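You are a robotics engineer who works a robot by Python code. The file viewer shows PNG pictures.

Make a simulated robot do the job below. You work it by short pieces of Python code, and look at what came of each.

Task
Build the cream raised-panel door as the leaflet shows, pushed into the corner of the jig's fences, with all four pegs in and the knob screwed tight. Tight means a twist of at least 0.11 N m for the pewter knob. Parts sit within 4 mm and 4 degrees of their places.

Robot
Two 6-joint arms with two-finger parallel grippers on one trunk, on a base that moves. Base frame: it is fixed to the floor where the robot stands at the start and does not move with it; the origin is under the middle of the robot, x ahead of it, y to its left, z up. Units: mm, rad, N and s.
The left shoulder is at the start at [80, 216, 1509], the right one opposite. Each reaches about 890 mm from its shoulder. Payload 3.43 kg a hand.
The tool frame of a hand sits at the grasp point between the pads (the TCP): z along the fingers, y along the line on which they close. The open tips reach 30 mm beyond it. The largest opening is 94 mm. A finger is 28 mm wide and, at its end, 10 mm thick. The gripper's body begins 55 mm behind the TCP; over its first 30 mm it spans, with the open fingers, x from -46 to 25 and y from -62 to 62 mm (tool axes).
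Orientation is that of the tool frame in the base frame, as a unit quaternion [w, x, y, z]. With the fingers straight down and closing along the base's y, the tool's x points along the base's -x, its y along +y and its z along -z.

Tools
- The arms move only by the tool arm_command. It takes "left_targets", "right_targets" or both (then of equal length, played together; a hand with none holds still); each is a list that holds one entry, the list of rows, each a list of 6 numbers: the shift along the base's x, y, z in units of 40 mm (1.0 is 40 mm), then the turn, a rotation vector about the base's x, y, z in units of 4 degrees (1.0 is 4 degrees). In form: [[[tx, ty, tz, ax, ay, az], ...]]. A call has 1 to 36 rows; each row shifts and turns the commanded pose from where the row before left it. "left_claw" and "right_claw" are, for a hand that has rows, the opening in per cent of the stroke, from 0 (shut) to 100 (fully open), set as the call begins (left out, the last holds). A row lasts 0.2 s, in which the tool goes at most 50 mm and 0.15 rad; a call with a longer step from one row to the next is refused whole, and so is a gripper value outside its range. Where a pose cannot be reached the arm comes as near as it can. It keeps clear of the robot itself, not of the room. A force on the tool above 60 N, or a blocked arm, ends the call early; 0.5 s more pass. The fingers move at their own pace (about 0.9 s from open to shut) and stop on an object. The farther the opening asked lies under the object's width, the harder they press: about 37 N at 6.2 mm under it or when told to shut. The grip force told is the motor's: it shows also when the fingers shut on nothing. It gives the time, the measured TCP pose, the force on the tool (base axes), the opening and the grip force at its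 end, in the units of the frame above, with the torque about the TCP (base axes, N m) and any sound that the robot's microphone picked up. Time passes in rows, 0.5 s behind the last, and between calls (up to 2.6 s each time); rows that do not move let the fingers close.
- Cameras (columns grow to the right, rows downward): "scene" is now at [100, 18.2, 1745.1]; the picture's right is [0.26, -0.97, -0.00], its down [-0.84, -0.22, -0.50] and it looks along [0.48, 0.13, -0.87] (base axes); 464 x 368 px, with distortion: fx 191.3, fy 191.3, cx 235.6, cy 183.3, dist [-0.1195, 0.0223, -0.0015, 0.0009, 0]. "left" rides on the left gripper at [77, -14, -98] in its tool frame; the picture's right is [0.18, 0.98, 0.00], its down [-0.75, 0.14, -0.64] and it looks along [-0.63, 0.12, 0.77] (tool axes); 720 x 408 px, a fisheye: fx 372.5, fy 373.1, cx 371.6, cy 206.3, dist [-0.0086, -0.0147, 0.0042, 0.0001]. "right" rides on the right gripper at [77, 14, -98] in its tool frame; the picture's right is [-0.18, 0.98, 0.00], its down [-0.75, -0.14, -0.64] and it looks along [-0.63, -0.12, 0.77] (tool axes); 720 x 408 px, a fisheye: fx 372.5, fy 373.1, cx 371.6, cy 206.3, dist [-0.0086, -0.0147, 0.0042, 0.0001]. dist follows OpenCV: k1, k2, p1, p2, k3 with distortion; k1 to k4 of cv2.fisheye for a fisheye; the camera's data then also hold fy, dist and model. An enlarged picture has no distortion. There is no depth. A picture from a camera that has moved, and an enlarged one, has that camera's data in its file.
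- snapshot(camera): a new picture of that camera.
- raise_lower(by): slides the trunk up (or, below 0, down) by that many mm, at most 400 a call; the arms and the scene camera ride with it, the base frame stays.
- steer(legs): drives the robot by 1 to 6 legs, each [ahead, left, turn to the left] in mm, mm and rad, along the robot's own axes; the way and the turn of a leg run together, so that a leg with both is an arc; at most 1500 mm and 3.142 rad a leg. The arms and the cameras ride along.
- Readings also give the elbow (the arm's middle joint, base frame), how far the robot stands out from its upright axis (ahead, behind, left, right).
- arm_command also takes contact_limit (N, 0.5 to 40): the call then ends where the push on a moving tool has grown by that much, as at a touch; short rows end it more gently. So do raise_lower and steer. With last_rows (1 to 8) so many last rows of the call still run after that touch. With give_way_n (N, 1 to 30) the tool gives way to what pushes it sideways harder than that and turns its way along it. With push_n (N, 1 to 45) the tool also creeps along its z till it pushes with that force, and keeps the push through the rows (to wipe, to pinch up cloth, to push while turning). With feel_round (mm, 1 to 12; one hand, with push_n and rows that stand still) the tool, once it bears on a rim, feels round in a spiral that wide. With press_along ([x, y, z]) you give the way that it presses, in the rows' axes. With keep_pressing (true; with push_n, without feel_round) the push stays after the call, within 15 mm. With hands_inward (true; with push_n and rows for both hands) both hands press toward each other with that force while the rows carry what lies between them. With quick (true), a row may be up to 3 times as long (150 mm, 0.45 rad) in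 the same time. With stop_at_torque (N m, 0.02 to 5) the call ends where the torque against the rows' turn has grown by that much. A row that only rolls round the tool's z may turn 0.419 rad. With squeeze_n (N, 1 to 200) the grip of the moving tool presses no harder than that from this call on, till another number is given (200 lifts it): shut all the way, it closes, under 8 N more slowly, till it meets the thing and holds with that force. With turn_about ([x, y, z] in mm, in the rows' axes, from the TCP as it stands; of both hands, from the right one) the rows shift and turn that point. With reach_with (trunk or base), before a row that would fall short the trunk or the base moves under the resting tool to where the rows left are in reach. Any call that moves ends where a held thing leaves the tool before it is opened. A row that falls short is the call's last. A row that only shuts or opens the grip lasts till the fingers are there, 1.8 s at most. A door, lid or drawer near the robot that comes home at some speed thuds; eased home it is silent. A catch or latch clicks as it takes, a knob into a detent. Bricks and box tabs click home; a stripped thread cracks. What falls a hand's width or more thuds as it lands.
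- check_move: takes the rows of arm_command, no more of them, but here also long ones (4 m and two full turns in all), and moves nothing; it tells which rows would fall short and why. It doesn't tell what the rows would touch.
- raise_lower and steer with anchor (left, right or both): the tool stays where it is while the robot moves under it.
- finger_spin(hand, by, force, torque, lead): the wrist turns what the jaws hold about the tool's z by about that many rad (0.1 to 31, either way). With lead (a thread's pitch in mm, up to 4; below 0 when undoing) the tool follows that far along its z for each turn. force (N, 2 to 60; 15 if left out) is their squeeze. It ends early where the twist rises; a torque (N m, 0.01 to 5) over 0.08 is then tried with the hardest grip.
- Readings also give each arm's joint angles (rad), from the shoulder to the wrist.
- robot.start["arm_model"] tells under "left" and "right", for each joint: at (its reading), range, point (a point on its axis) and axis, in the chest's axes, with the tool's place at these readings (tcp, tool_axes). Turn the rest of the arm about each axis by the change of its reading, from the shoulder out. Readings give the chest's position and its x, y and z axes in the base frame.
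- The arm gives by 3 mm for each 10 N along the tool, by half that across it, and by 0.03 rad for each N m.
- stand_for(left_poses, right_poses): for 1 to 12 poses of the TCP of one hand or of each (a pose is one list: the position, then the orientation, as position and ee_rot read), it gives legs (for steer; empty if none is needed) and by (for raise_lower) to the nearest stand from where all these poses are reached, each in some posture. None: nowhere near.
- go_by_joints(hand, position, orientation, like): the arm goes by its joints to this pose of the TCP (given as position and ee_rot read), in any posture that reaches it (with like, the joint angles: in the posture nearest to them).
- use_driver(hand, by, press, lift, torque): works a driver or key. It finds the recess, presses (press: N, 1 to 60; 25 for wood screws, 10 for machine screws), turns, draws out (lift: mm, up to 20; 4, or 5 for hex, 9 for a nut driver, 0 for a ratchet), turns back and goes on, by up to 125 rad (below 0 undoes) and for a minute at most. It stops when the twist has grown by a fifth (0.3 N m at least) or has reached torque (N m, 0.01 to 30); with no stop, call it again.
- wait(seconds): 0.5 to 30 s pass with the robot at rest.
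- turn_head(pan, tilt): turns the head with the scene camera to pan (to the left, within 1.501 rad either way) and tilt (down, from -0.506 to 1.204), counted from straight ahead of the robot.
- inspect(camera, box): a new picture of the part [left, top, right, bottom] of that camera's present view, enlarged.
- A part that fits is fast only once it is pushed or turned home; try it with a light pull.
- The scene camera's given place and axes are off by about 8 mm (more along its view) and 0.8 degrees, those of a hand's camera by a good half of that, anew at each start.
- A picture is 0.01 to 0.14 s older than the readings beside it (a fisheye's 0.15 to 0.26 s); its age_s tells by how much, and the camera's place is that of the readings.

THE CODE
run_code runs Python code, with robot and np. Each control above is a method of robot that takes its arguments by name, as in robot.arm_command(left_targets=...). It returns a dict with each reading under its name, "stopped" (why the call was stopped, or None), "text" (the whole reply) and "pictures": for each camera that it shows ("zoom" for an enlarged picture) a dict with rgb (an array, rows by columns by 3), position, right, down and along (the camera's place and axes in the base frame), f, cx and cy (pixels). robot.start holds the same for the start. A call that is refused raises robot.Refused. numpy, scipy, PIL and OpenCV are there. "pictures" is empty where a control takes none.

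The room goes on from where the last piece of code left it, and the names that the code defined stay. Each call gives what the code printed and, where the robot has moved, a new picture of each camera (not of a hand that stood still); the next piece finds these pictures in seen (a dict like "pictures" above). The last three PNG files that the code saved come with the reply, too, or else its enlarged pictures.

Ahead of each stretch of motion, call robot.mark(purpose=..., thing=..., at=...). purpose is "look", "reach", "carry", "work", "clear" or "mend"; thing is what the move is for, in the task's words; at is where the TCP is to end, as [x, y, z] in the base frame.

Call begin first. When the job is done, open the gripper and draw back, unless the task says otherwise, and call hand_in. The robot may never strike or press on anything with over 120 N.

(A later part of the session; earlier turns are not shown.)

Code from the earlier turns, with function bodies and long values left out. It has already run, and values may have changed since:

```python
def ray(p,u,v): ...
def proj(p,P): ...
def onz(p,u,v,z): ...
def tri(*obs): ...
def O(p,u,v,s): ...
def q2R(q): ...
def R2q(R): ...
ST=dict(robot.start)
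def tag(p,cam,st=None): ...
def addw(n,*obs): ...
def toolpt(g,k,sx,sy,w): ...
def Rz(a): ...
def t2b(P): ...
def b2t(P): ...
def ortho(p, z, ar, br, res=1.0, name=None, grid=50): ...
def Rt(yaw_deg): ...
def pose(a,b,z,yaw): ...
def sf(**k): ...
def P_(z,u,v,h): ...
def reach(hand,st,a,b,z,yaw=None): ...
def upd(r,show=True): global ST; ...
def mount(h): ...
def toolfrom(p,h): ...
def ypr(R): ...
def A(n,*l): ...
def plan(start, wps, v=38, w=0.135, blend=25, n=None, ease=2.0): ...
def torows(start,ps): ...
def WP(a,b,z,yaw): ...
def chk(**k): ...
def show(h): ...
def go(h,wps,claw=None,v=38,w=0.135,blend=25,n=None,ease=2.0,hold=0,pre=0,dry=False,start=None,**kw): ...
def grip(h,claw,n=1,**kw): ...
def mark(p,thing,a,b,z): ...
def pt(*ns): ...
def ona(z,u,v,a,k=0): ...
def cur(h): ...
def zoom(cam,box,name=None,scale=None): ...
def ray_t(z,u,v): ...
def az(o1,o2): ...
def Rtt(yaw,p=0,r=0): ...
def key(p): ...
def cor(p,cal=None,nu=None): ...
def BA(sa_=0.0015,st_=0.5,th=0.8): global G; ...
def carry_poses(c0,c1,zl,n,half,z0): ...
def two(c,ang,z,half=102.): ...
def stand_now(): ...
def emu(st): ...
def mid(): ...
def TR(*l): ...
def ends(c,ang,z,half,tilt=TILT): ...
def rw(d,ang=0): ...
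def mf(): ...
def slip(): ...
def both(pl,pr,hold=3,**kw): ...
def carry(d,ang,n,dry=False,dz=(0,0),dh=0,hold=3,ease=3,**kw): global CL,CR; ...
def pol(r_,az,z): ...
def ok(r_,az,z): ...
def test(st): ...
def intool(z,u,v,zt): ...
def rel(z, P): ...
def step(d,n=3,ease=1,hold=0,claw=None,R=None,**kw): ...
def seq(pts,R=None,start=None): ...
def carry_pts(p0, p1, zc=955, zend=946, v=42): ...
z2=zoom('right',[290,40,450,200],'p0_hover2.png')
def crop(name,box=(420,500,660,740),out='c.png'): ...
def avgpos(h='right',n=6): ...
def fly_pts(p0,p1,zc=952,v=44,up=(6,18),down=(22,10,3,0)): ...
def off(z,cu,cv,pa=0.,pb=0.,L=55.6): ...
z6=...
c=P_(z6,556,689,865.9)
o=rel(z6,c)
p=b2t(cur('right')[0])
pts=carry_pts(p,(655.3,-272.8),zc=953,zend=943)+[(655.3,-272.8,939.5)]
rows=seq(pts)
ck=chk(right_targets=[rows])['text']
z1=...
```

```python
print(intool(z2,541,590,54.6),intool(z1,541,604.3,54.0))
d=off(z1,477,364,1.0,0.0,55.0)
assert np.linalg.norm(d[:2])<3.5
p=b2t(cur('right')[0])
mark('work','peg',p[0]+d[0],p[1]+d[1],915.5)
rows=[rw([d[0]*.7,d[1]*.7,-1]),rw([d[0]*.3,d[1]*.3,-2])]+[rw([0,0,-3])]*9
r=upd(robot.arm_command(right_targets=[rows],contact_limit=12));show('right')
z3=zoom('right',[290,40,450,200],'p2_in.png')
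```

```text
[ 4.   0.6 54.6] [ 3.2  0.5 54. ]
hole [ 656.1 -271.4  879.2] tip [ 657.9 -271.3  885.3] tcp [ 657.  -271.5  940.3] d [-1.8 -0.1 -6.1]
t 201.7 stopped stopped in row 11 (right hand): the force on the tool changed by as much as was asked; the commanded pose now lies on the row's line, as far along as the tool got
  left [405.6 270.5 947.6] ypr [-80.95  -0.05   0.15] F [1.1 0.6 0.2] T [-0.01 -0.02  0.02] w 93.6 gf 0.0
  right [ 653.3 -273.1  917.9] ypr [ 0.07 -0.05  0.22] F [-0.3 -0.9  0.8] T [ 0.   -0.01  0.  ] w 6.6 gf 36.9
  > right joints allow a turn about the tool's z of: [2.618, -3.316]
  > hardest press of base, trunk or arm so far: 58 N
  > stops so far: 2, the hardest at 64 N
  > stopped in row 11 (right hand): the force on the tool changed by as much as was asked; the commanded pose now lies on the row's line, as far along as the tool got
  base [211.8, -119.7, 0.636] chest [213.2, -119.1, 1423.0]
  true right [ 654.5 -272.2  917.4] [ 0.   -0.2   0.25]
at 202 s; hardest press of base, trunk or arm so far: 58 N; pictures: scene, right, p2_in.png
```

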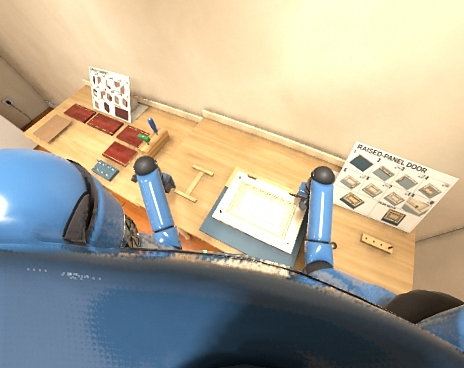

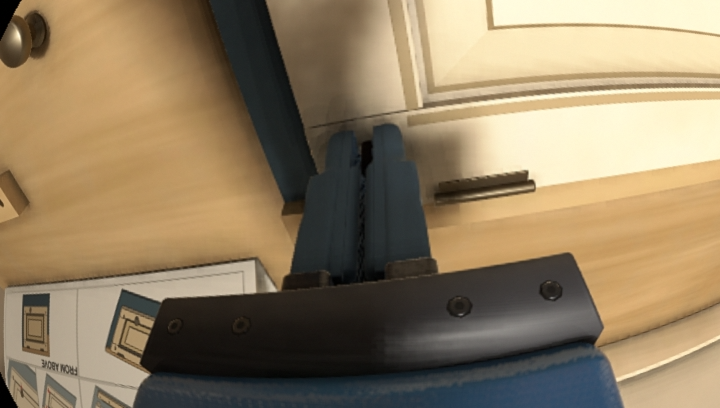

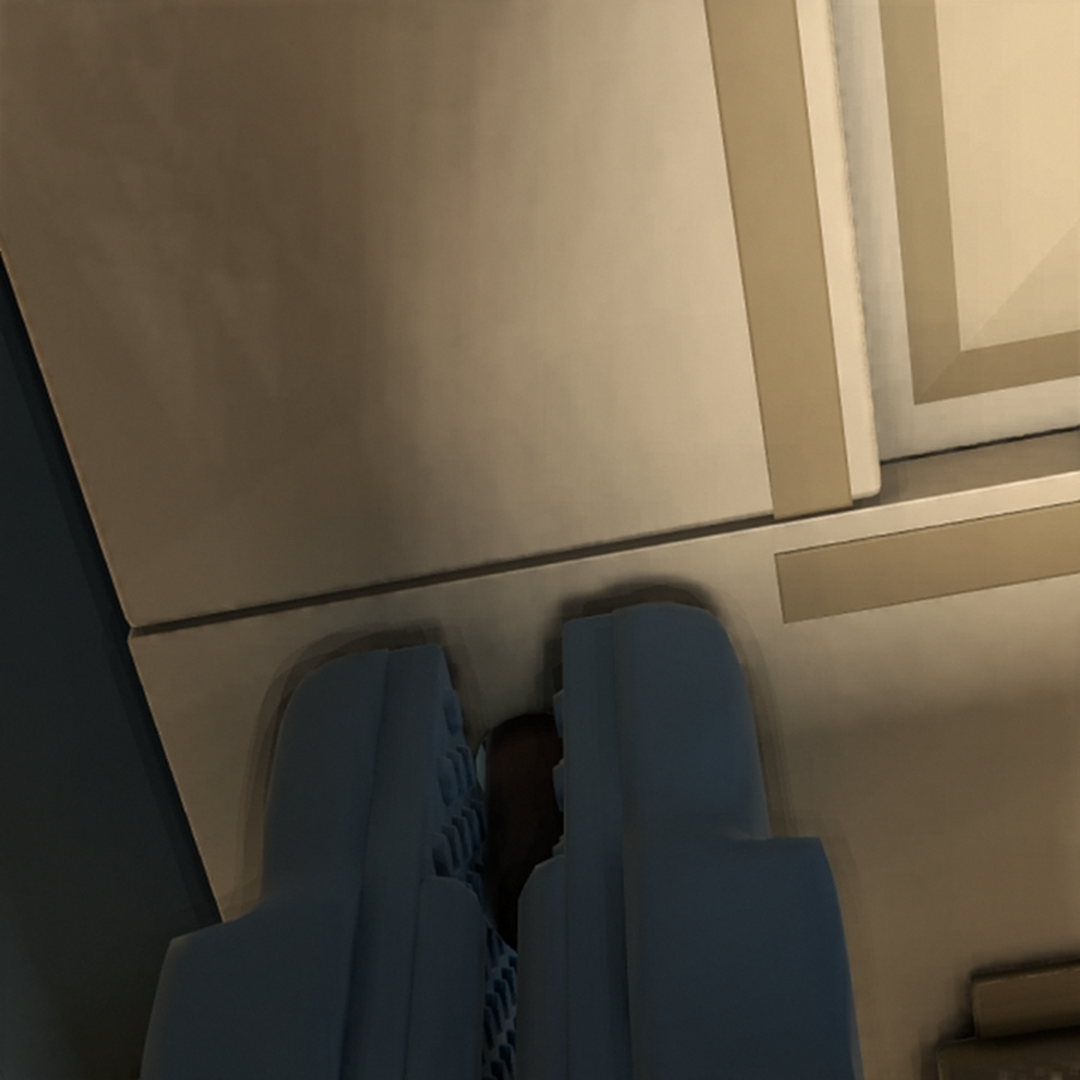

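```python
mark('clear','peg',654.5,-272.2,917.4)
grip('right',26)
z5=zoom('right',[290,40,450,200],'p2_open.png')
```

```text
t 202.5 stopped None
  left [405.7 270.5 947.7] ypr [-80.95   0.05   0.1 ] F [-0.3  0.4  0.1] T [ 0.01 -0.    0.01] w 93.6 gf 0.1
  right [ 653.4 -271.7  917. ] ypr [-0.04  0.14 -0.09] F [-0.1  0.4 -0.2] T [-0.03 -0.02  0.01] w 24.3 gf 0.1
  > left_mean force: [-0.22, 0.02, 0.14]
  > right_mean force: [0.08, 0.15, 0.79]
  > right joints allow a turn about the tool's z of: [2.618, -3.316]
  > hardest press of base, trunk or arm so far: 58 N
  > stops so far: 2, the hardest at 64 N
  base [211.7, -119.8, 0.636] chest [213.4, -119.1, 1423.1]
  true right [ 654.4 -272.5  916.9] [-0.06  0.16 -0.  ]
at 203 s; hardest press of base, trunk or arm so far: 58 N; pictures: scene, right, p2_open.png
```

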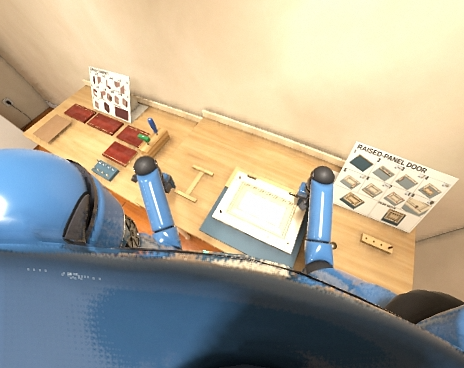

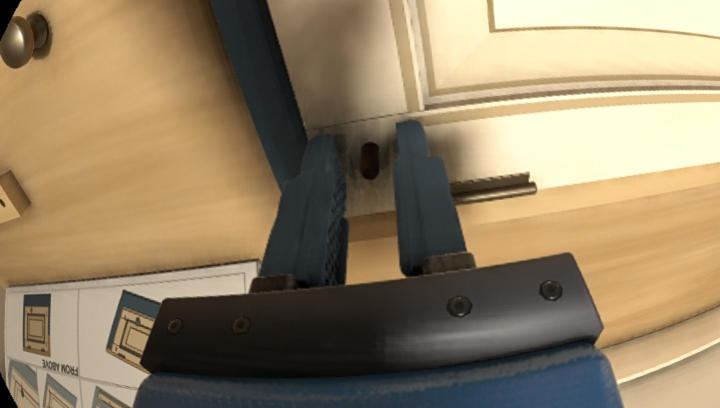

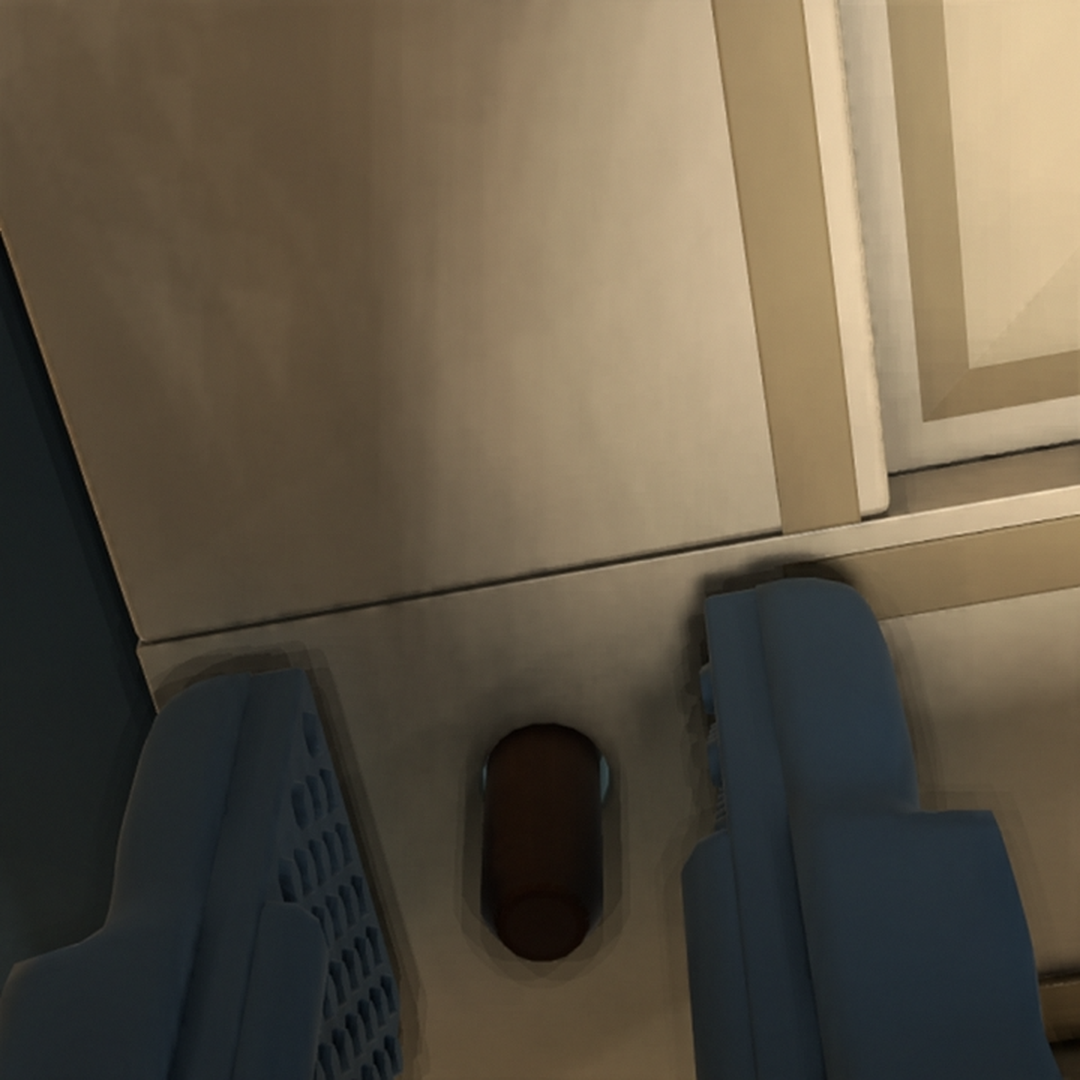

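```python
p=b2t(cur('right')[0])
pts=fly_pts(p,(635.3,-689.2,909.3))
rows=seq(pts);ck=chk(right_targets=[rows])['text']
if ck.startswith('every'):
    mark('reach','peg',635.3,-689.2,909.3)
    r=upd(robot.arm_command(right_targets=[rows]));show('right')
    z6=zoom('right',[290,40,450,200],'p3_pre.png')
```

```text
every row is in reach
t 206.7 stopped None
  left [405.7 270.5 947.7] ypr [-80.95   0.05   0.1 ] F [-0.8 -0.4  0.5] T [0.02 0.01 0.01] w 93.6 gf 0.0
  right [ 633.9 -691.4  910.4] ypr [-0.04  0.14 -0.09] F [-0.4  0.7  0. ] T [-0.02 -0.    0.01] w 24.3 gf 0.1
  > right joints allow a turn about the tool's z of: [3.665, -2.269]
  > hardest press of base, trunk or arm so far: 58 N
  > stops so far: 2, the hardest at 64 N
  base [211.7, -119.8, 0.636] chest [213.5, -119.2, 1423.1]
  true right [ 634.6 -691.4  909.3] [-0.02  0.14 -0.03]
at 207 s; hardest press of base, trunk or arm so far: 58 N; pictures: scene, right, p3_pre.png
```

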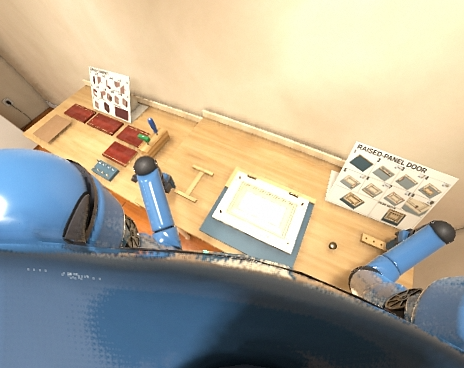

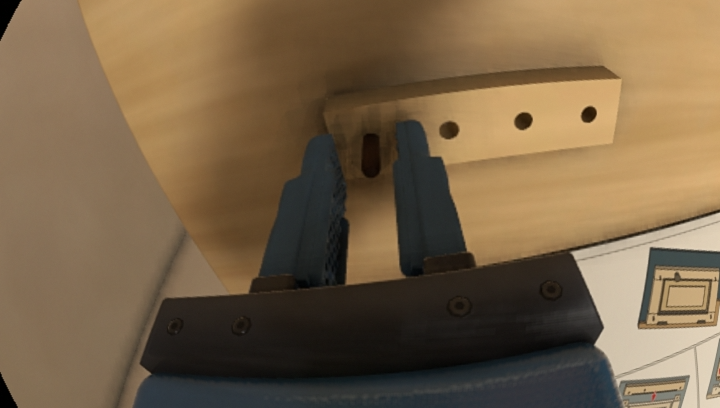

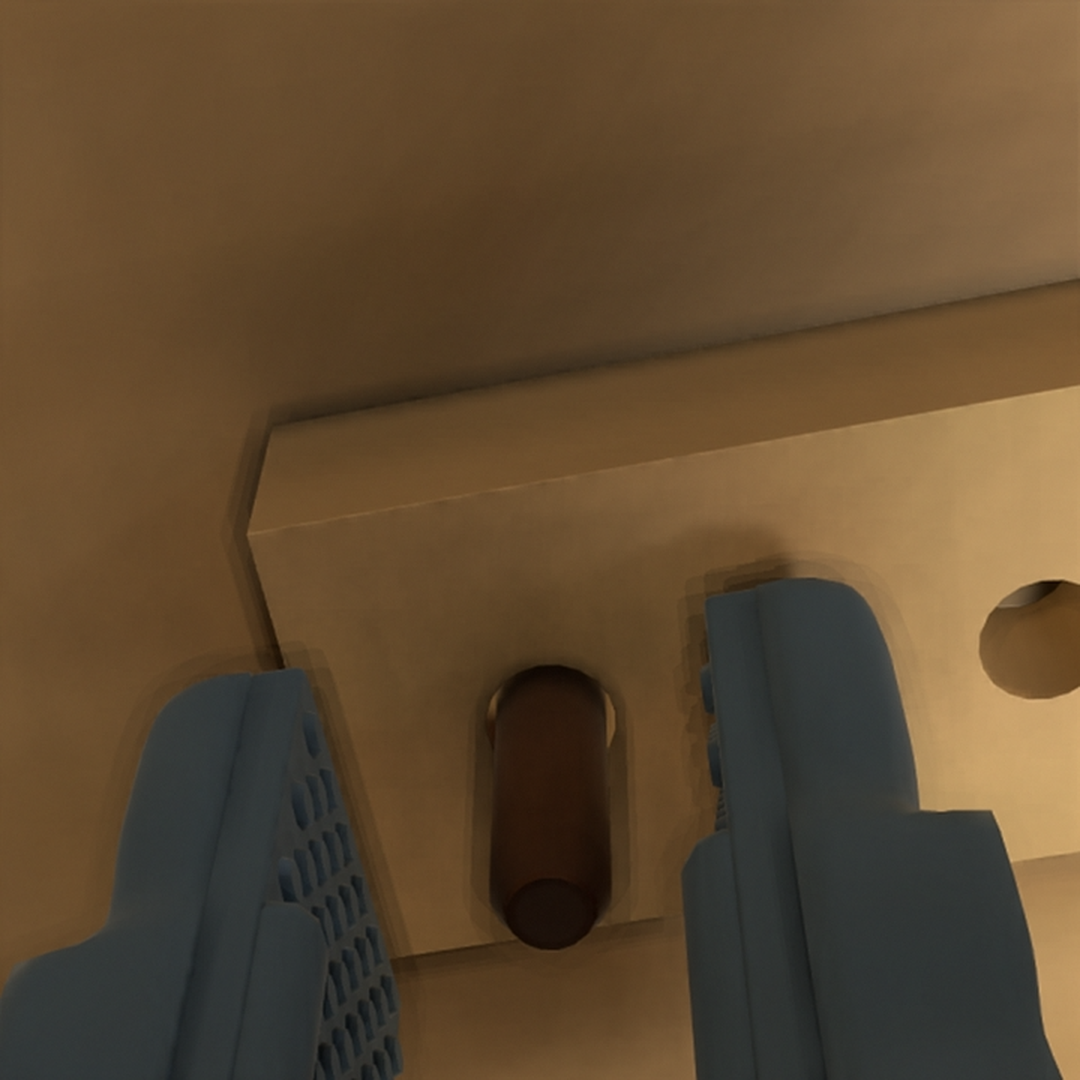

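```python
c=P_(z6,551.5,722,865.9);o=rel(z6,c);print(c,o.round(1),rel(z6,ona(z6,551,914,c[0])).round(1))
r=upd(robot.arm_command(right_targets=[[rw([0.3,float(np.clip(o[1],-2,2)),0]),[0.]*6,[0.]*6]],right_claw=0));show('right')
z7=zoom('right',[290,40,450,200],'p3_held.png')
assert 5.5<ST['right_grip_width']<8 and ST['right_finger_force']>30
p=b2t(cur('right')[0])
pts=carry_pts(p,(464.3,-273),zc=951,zend=943)+[(464.3,-273,939.5)]
print(np.array(pts).round(1))
rows=seq(pts);ck=chk(right_targets=[rows])['text']
if ck.startswith('every'):
    mark('carry','peg',464.3,-273,916)
    r=upd(robot.arm_command(right_targets=[rows]));show('right')
    z1=zoom('right',[290,40,450,200],'p3_hover.png');crop('p3_hover.png')
```

```text
[ 635.3 -690.8  865.9] [  0.3   0.6 -42.7] [  0.3   0.6 -18.6]
t 208.1 stopped None
  left [405.7 270.5 947.7] ypr [-80.95   0.05   0.1 ] F [ 0.4 -0.4  0.6] T [0.   0.   0.02] w 93.6 gf 0.2
  right [ 634.8 -689.2  908.1] ypr [-0.04  0.14 -0.09] F [-0.9 -0.7 -0.2] T [-0.01 -0.   -0.01] w 6.3 gf 37.6
  > left_mean force: [-0.14, 0.0, -0.16]
  > right_mean force: [-0.37, 0.07, 0.23]
  > right joints allow a turn about the tool's z of: [3.665, -2.269]
  > hardest press of base, trunk or arm so far: 58 N
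  > stops so far: 2, the hardest at 64 N
  base [211.7, -119.8, 0.636] chest [213.5, -119.2, 1423.1]
  true right [ 636.  -689.7  908.5] [ 0.04  0.11 -0.  ]
[[ 636.  -689.7  912.5]
 [ 636.  -689.7  921.5]
 [ 636.  -689.7  933.5]
 [ 634.4 -685.8  943. ]
 [ 627.4 -668.9  950. ]
 [ 615.1 -639.1  951. ]
 [ 599.1 -600.1  951. ]
 [ 583.  -561.2  951. ]
 [ 567.  -522.2  951. ]
 [ 550.9 -483.3  951. ]
 [ 534.9 -444.4  951. ]
 [ 518.9 -405.4  951. ]
 [ 502.8 -366.5  951. ]
 [ 486.8 -327.5  951. ]
 [ 473.9 -296.4  948.3]
 [ 466.4 -278.2  945.7]
 [ 464.3 -273.   943. ]
 [ 464.3 -273.   939.5]]
every row is in reach
t 212.2 stopped None
  left [405.6 270.4 947.7] ypr [-80.95   0.05   0.1 ] F [-0.7 -0.1  0.3] T [-0.02 -0.02  0.  ] w 93.6 gf 0.1
  right [ 463.4 -271.9  938.4] ypr [-0.04 -0.07  0.34] F [-0.1  0.8  0.3] T [ 0.01  0.   -0.01] w 6.3 gf 37.4
  > right joints allow a turn about the tool's z of: [2.443, -3.491]
  > hardest press of base, trunk or arm so far: 58 N
  > stops so far: 2, the hardest at 64 N
  base [211.7, -119.8, 0.636] chest [213.3, -119.3, 1423.1]
  true right [ 463.6 -272.2  939.4] [-0.02 -0.07  0.28]
at 212 s; hardest press of base, trunk or arm so far: 58 N; pictures: scene, right, p3_held.png, p3_hover.png, c.png
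```

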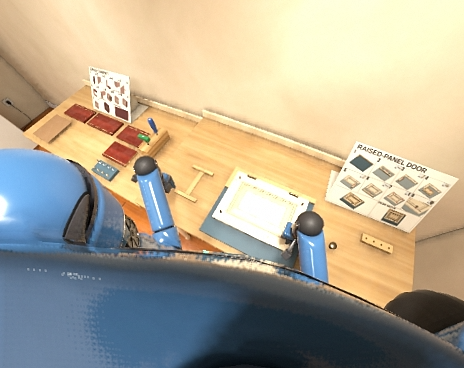

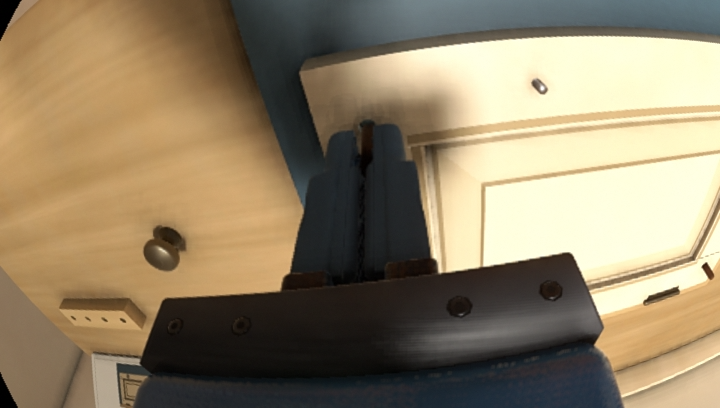

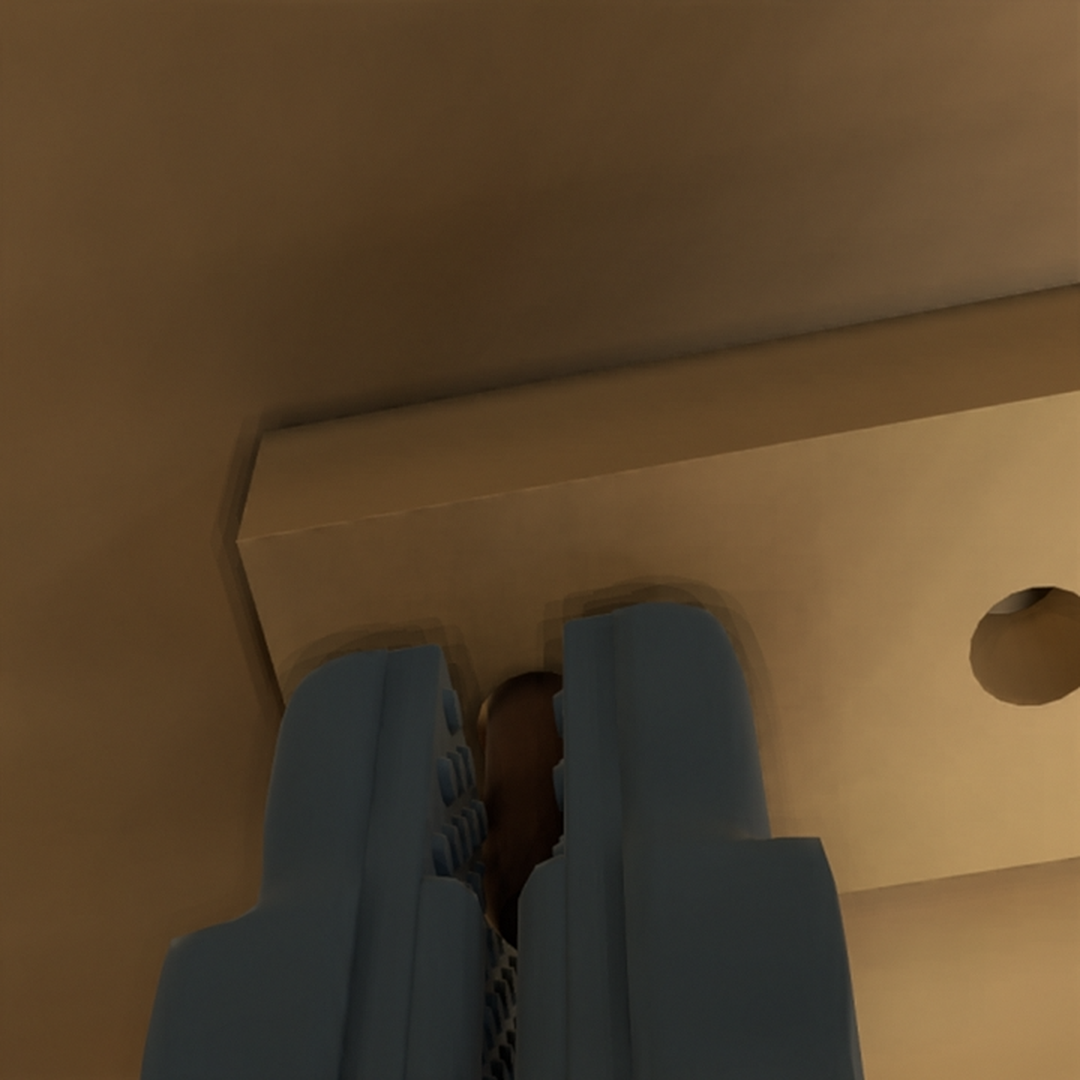

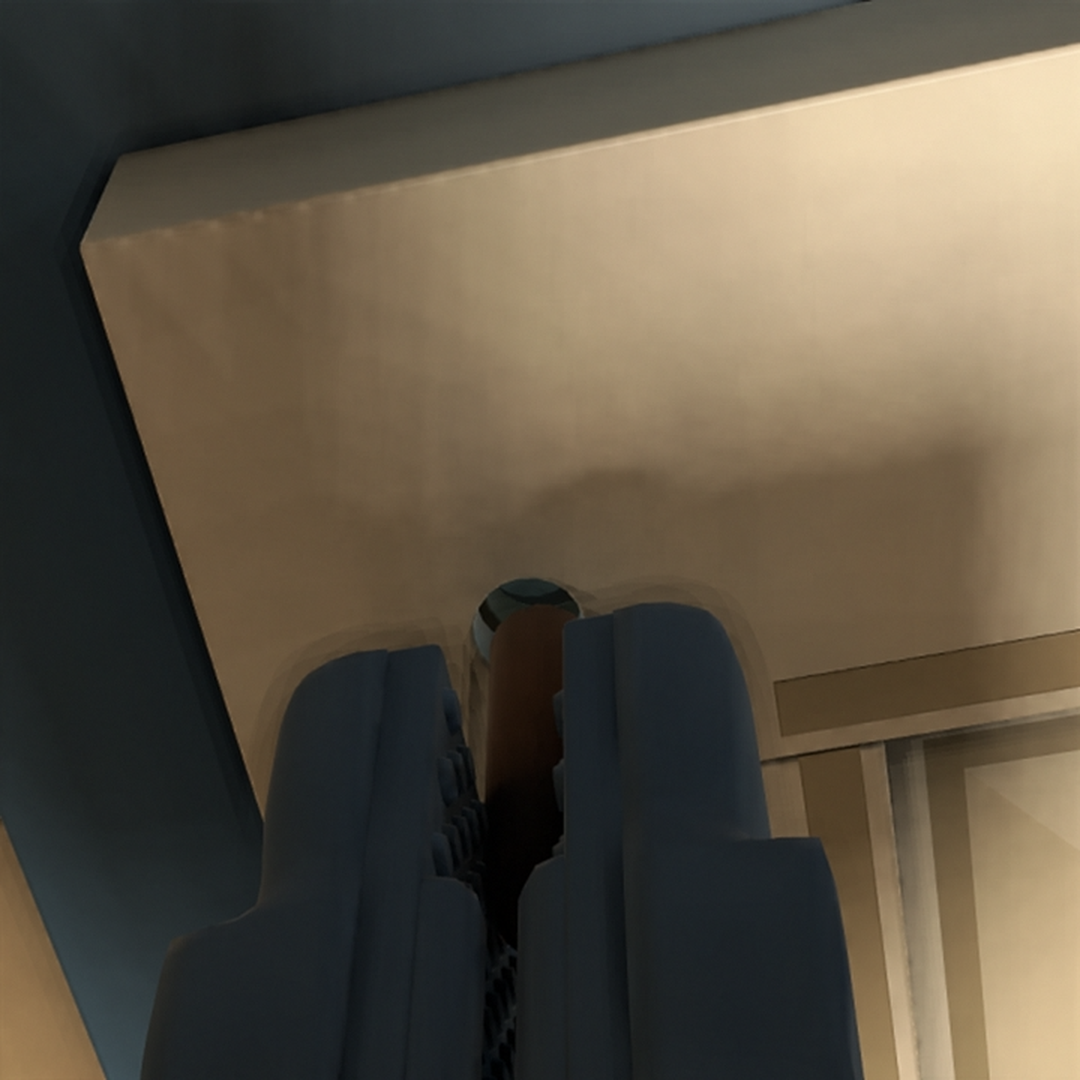

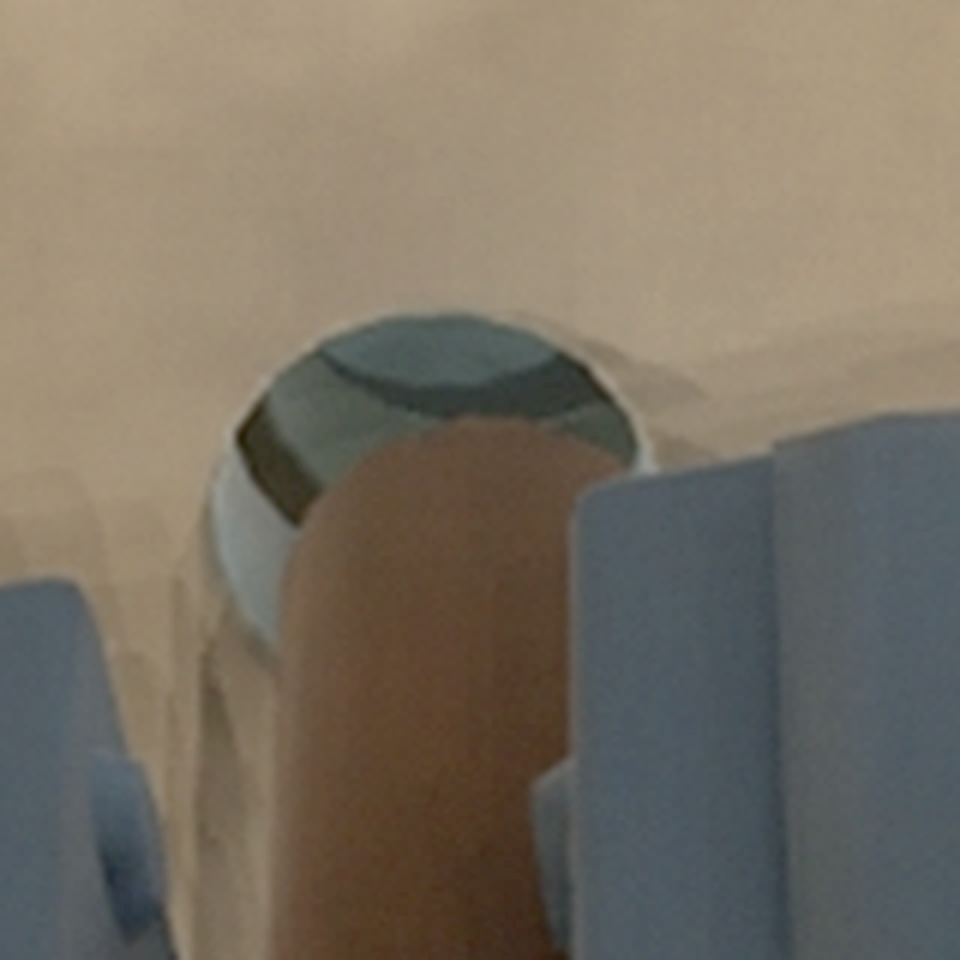

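```python
zk=zoom('right',[115,200,215,300],'knob_a.png')
zs=zoom('right',[505,50,575,120],'stud_a.png')
d=off(z1,437,517,1.0,0.0,55.0)
assert np.linalg.norm(d[:2])<3.5
p=b2t(cur('right')[0])
mark('work','peg',p[0]+d[0],p[1]+d[1],915.5)
rows=[rw([d[0],d[1]+0.3,-2])]+[rw([0,0,-3])]*9
r=upd(robot.arm_command(right_targets=[rows],contact_limit=14));show('right')
z3=zoom('right',[290,40,450,200],'p3_in.png')
```

```text
hole [ 465.9 -273.6  879.2] tip [ 464.8 -272.1  885. ] tcp [ 463.7 -272.4  940. ] d [ 1.1 -1.5 -5.8]
t 214.8 stopped stopped in row 10 (right hand): the force on the tool changed by as much as was asked; the commanded pose now lies on the row's line, as far along as the tool got
  left [405.6 270.5 947.7] ypr [-80.95  -0.05   0.15] F [ 0.3  0.2 -0.9] T [-0.01  0.    0.01] w 93.6 gf 0.0
  right [ 464.9 -274.7  915.9] ypr [-0.04  0.04  0.36] F [-0.1 -0.7  1.4] T [-0.01  0.    0.02] w 6.3 gf 36.7
  > right joints allow a turn about the tool's z of: [2.443, -3.491]
  > hardest press of base, trunk or arm so far: 58 N
  > stops so far: 2, the hardest at 64 N
  > stopped in row 10 (right hand): the force on the tool changed by as much as was asked; the commanded pose now lies on the row's line, as far along as the tool got
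  base [211.8, -119.7, 0.636] chest [213.2, -119.2, 1423.0]
  true right [ 465.6 -273.7  916.2] [ 0.05 -0.    0.28]
at 215 s; hardest press of base, trunk or arm so far: 58 N; pictures: scene, right, knob_a.png, stud_a.png, p3_in.png
```

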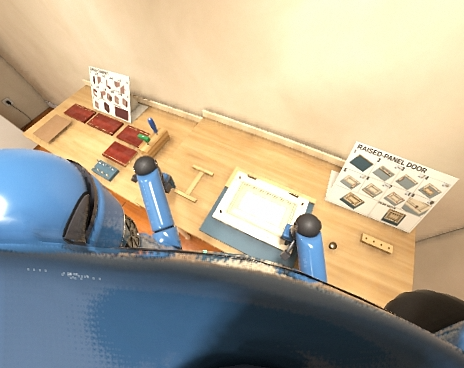

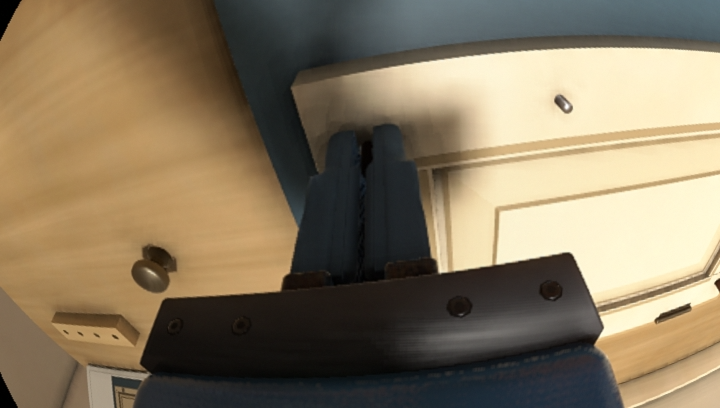

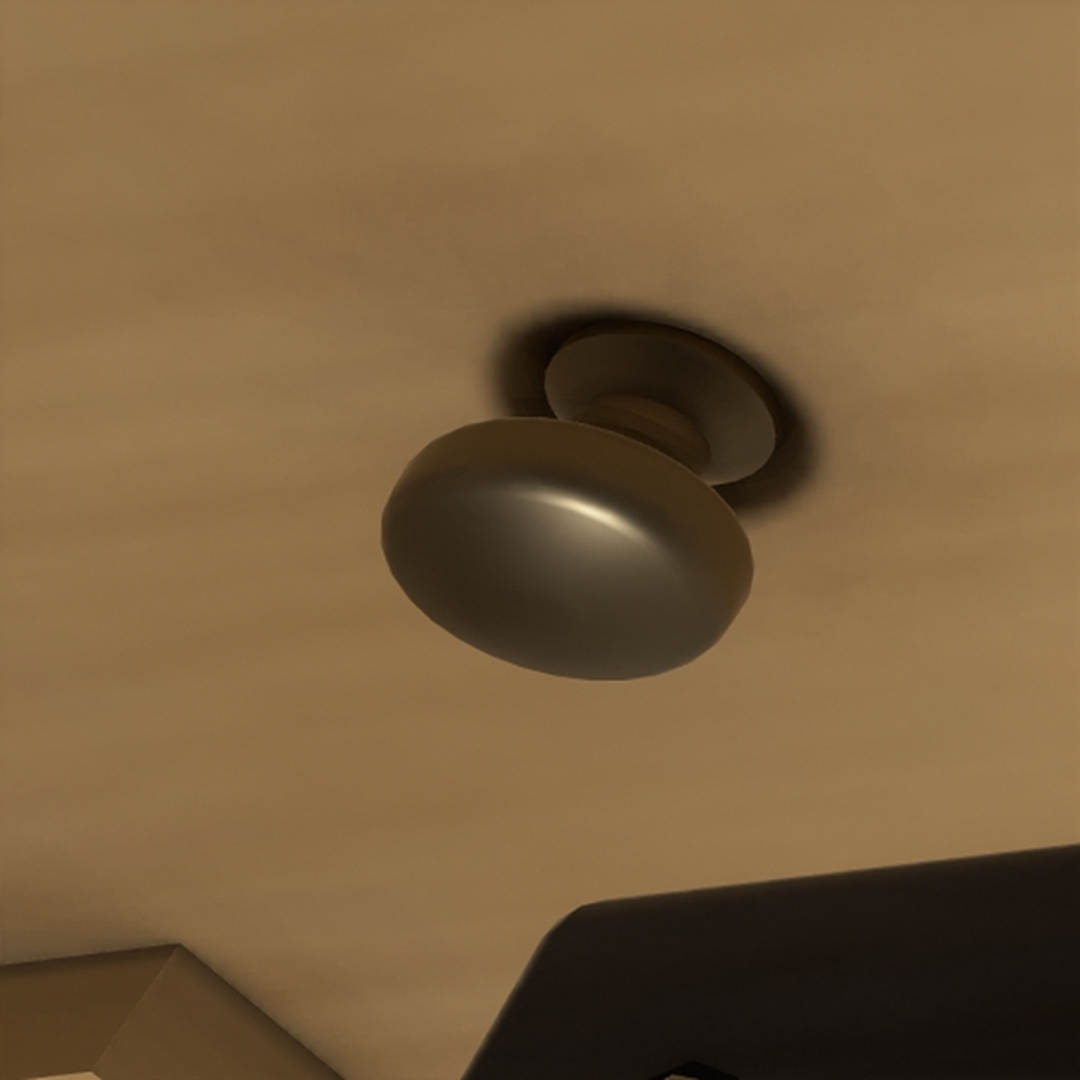

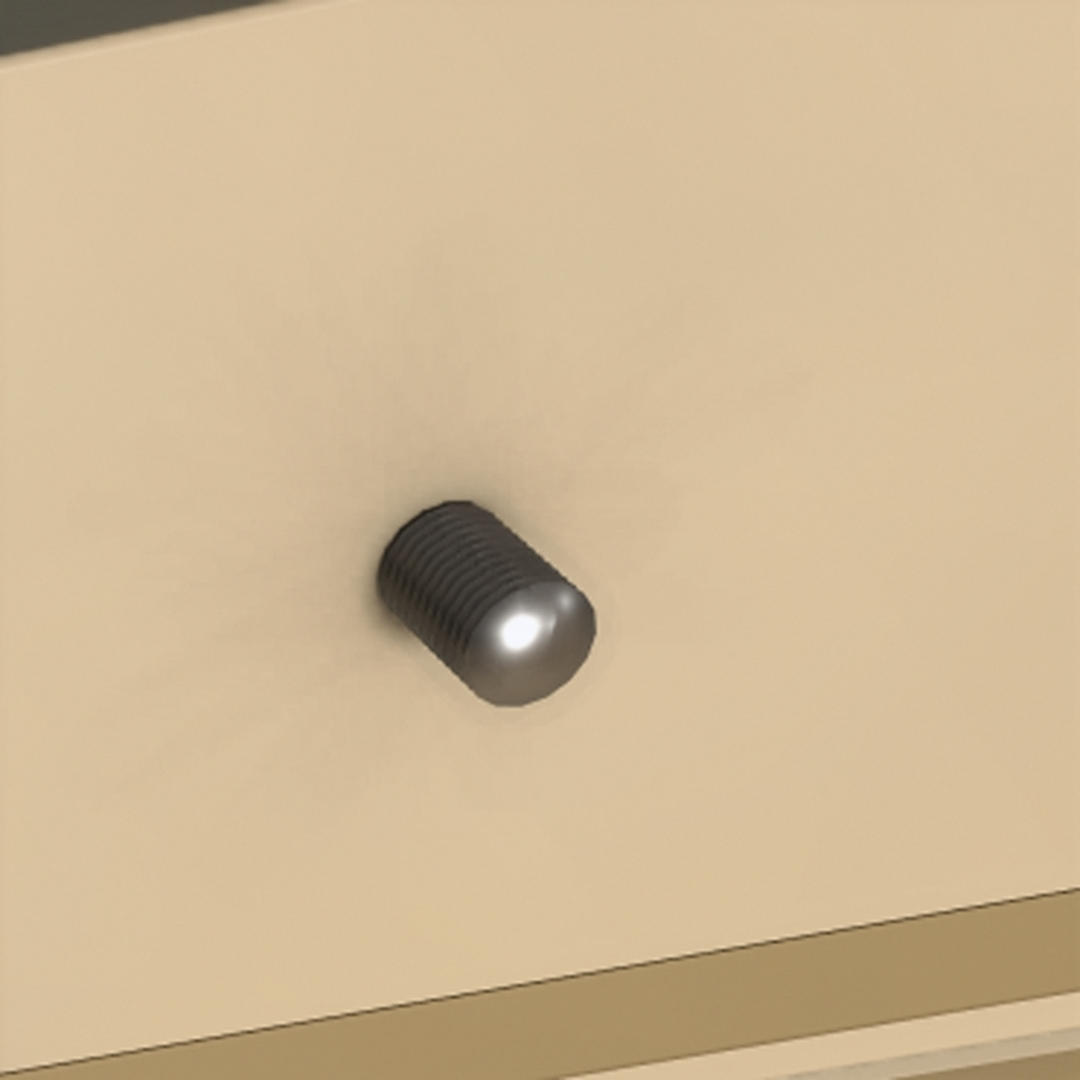

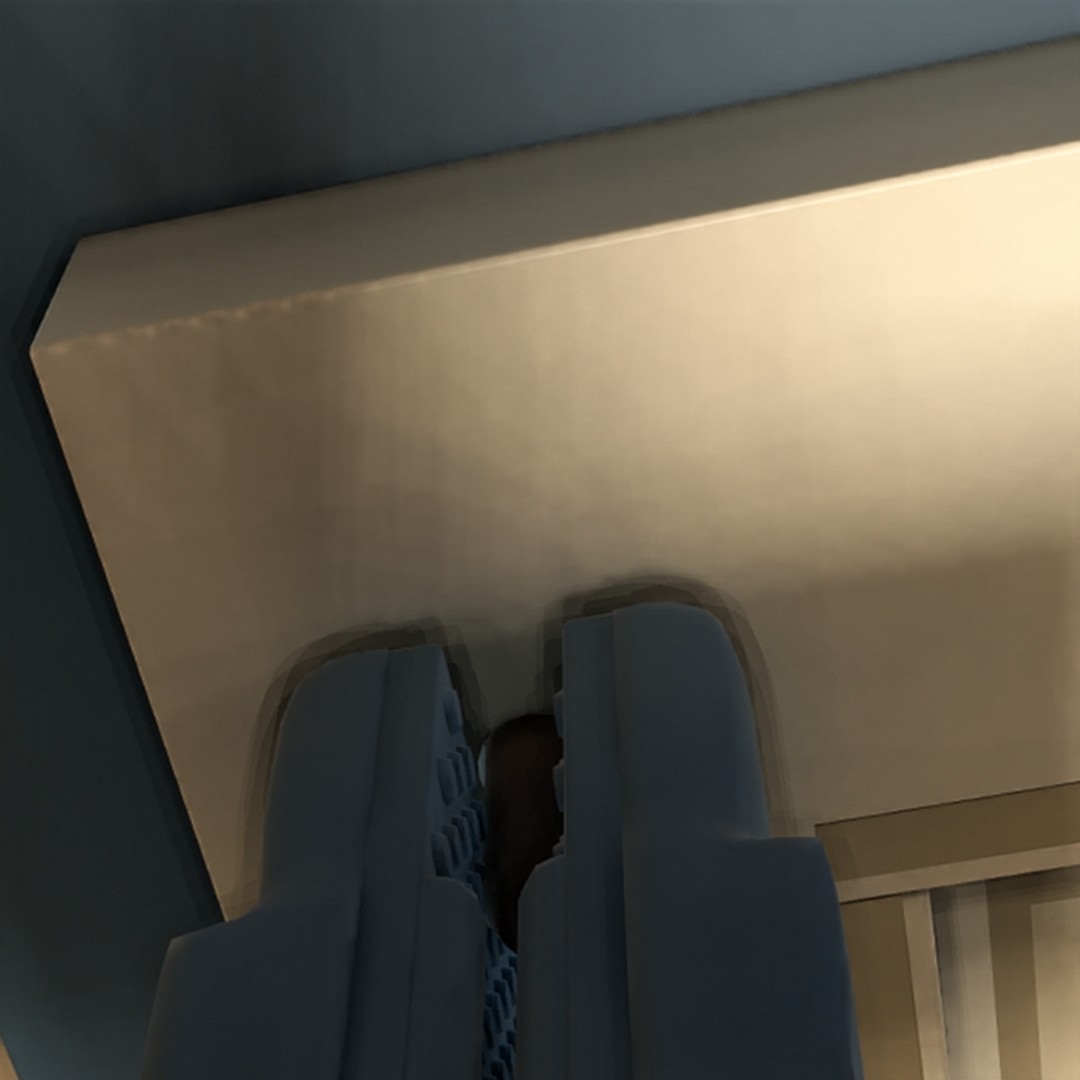

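```python
mark('clear','peg',465.6,-273.7,916.2)
grip('right',56)
z5=zoom('right',[290,40,450,200],'p3_open.png')
zk2=zoom('right',[120,235,190,305],'knob_b.png')
zs2=zoom('right',[538,78,588,128],'stud_b.png')
```

```text
t 215.8 stopped None
  left [405.8 270.6 947.7] ypr [-80.95   0.05   0.1 ] F [ 0.5  0.6 -0.3] T [ 0.01 -0.   -0.01] w 93.6 gf 0.1
  right [ 464.9 -274.5  915.4] ypr [-0.04 -0.07  0.34] F [0.6 1.  0.1] T [ 0.01 -0.03  0.  ] w 52.3 gf 0.0
  > left_mean force: [-0.15, 0.04, -0.03]
  > right_mean force: [-0.02, -0.27, 0.26]
  > right joints allow a turn about the tool's z of: [2.443, -3.491]
  > hardest press of base, trunk or arm so far: 58 N
  > stops so far: 2, the hardest at 64 N
  base [211.7, -119.8, 0.636] chest [213.4, -119.1, 1423.1]
  true right [ 465.7 -273.6  915.8] [ 0.04 -0.06  0.27]
at 216 s; hardest press of base, trunk or arm so far: 58 N; pictures: scene, right, p3_open.png, knob_b.png, stud_b.png
```

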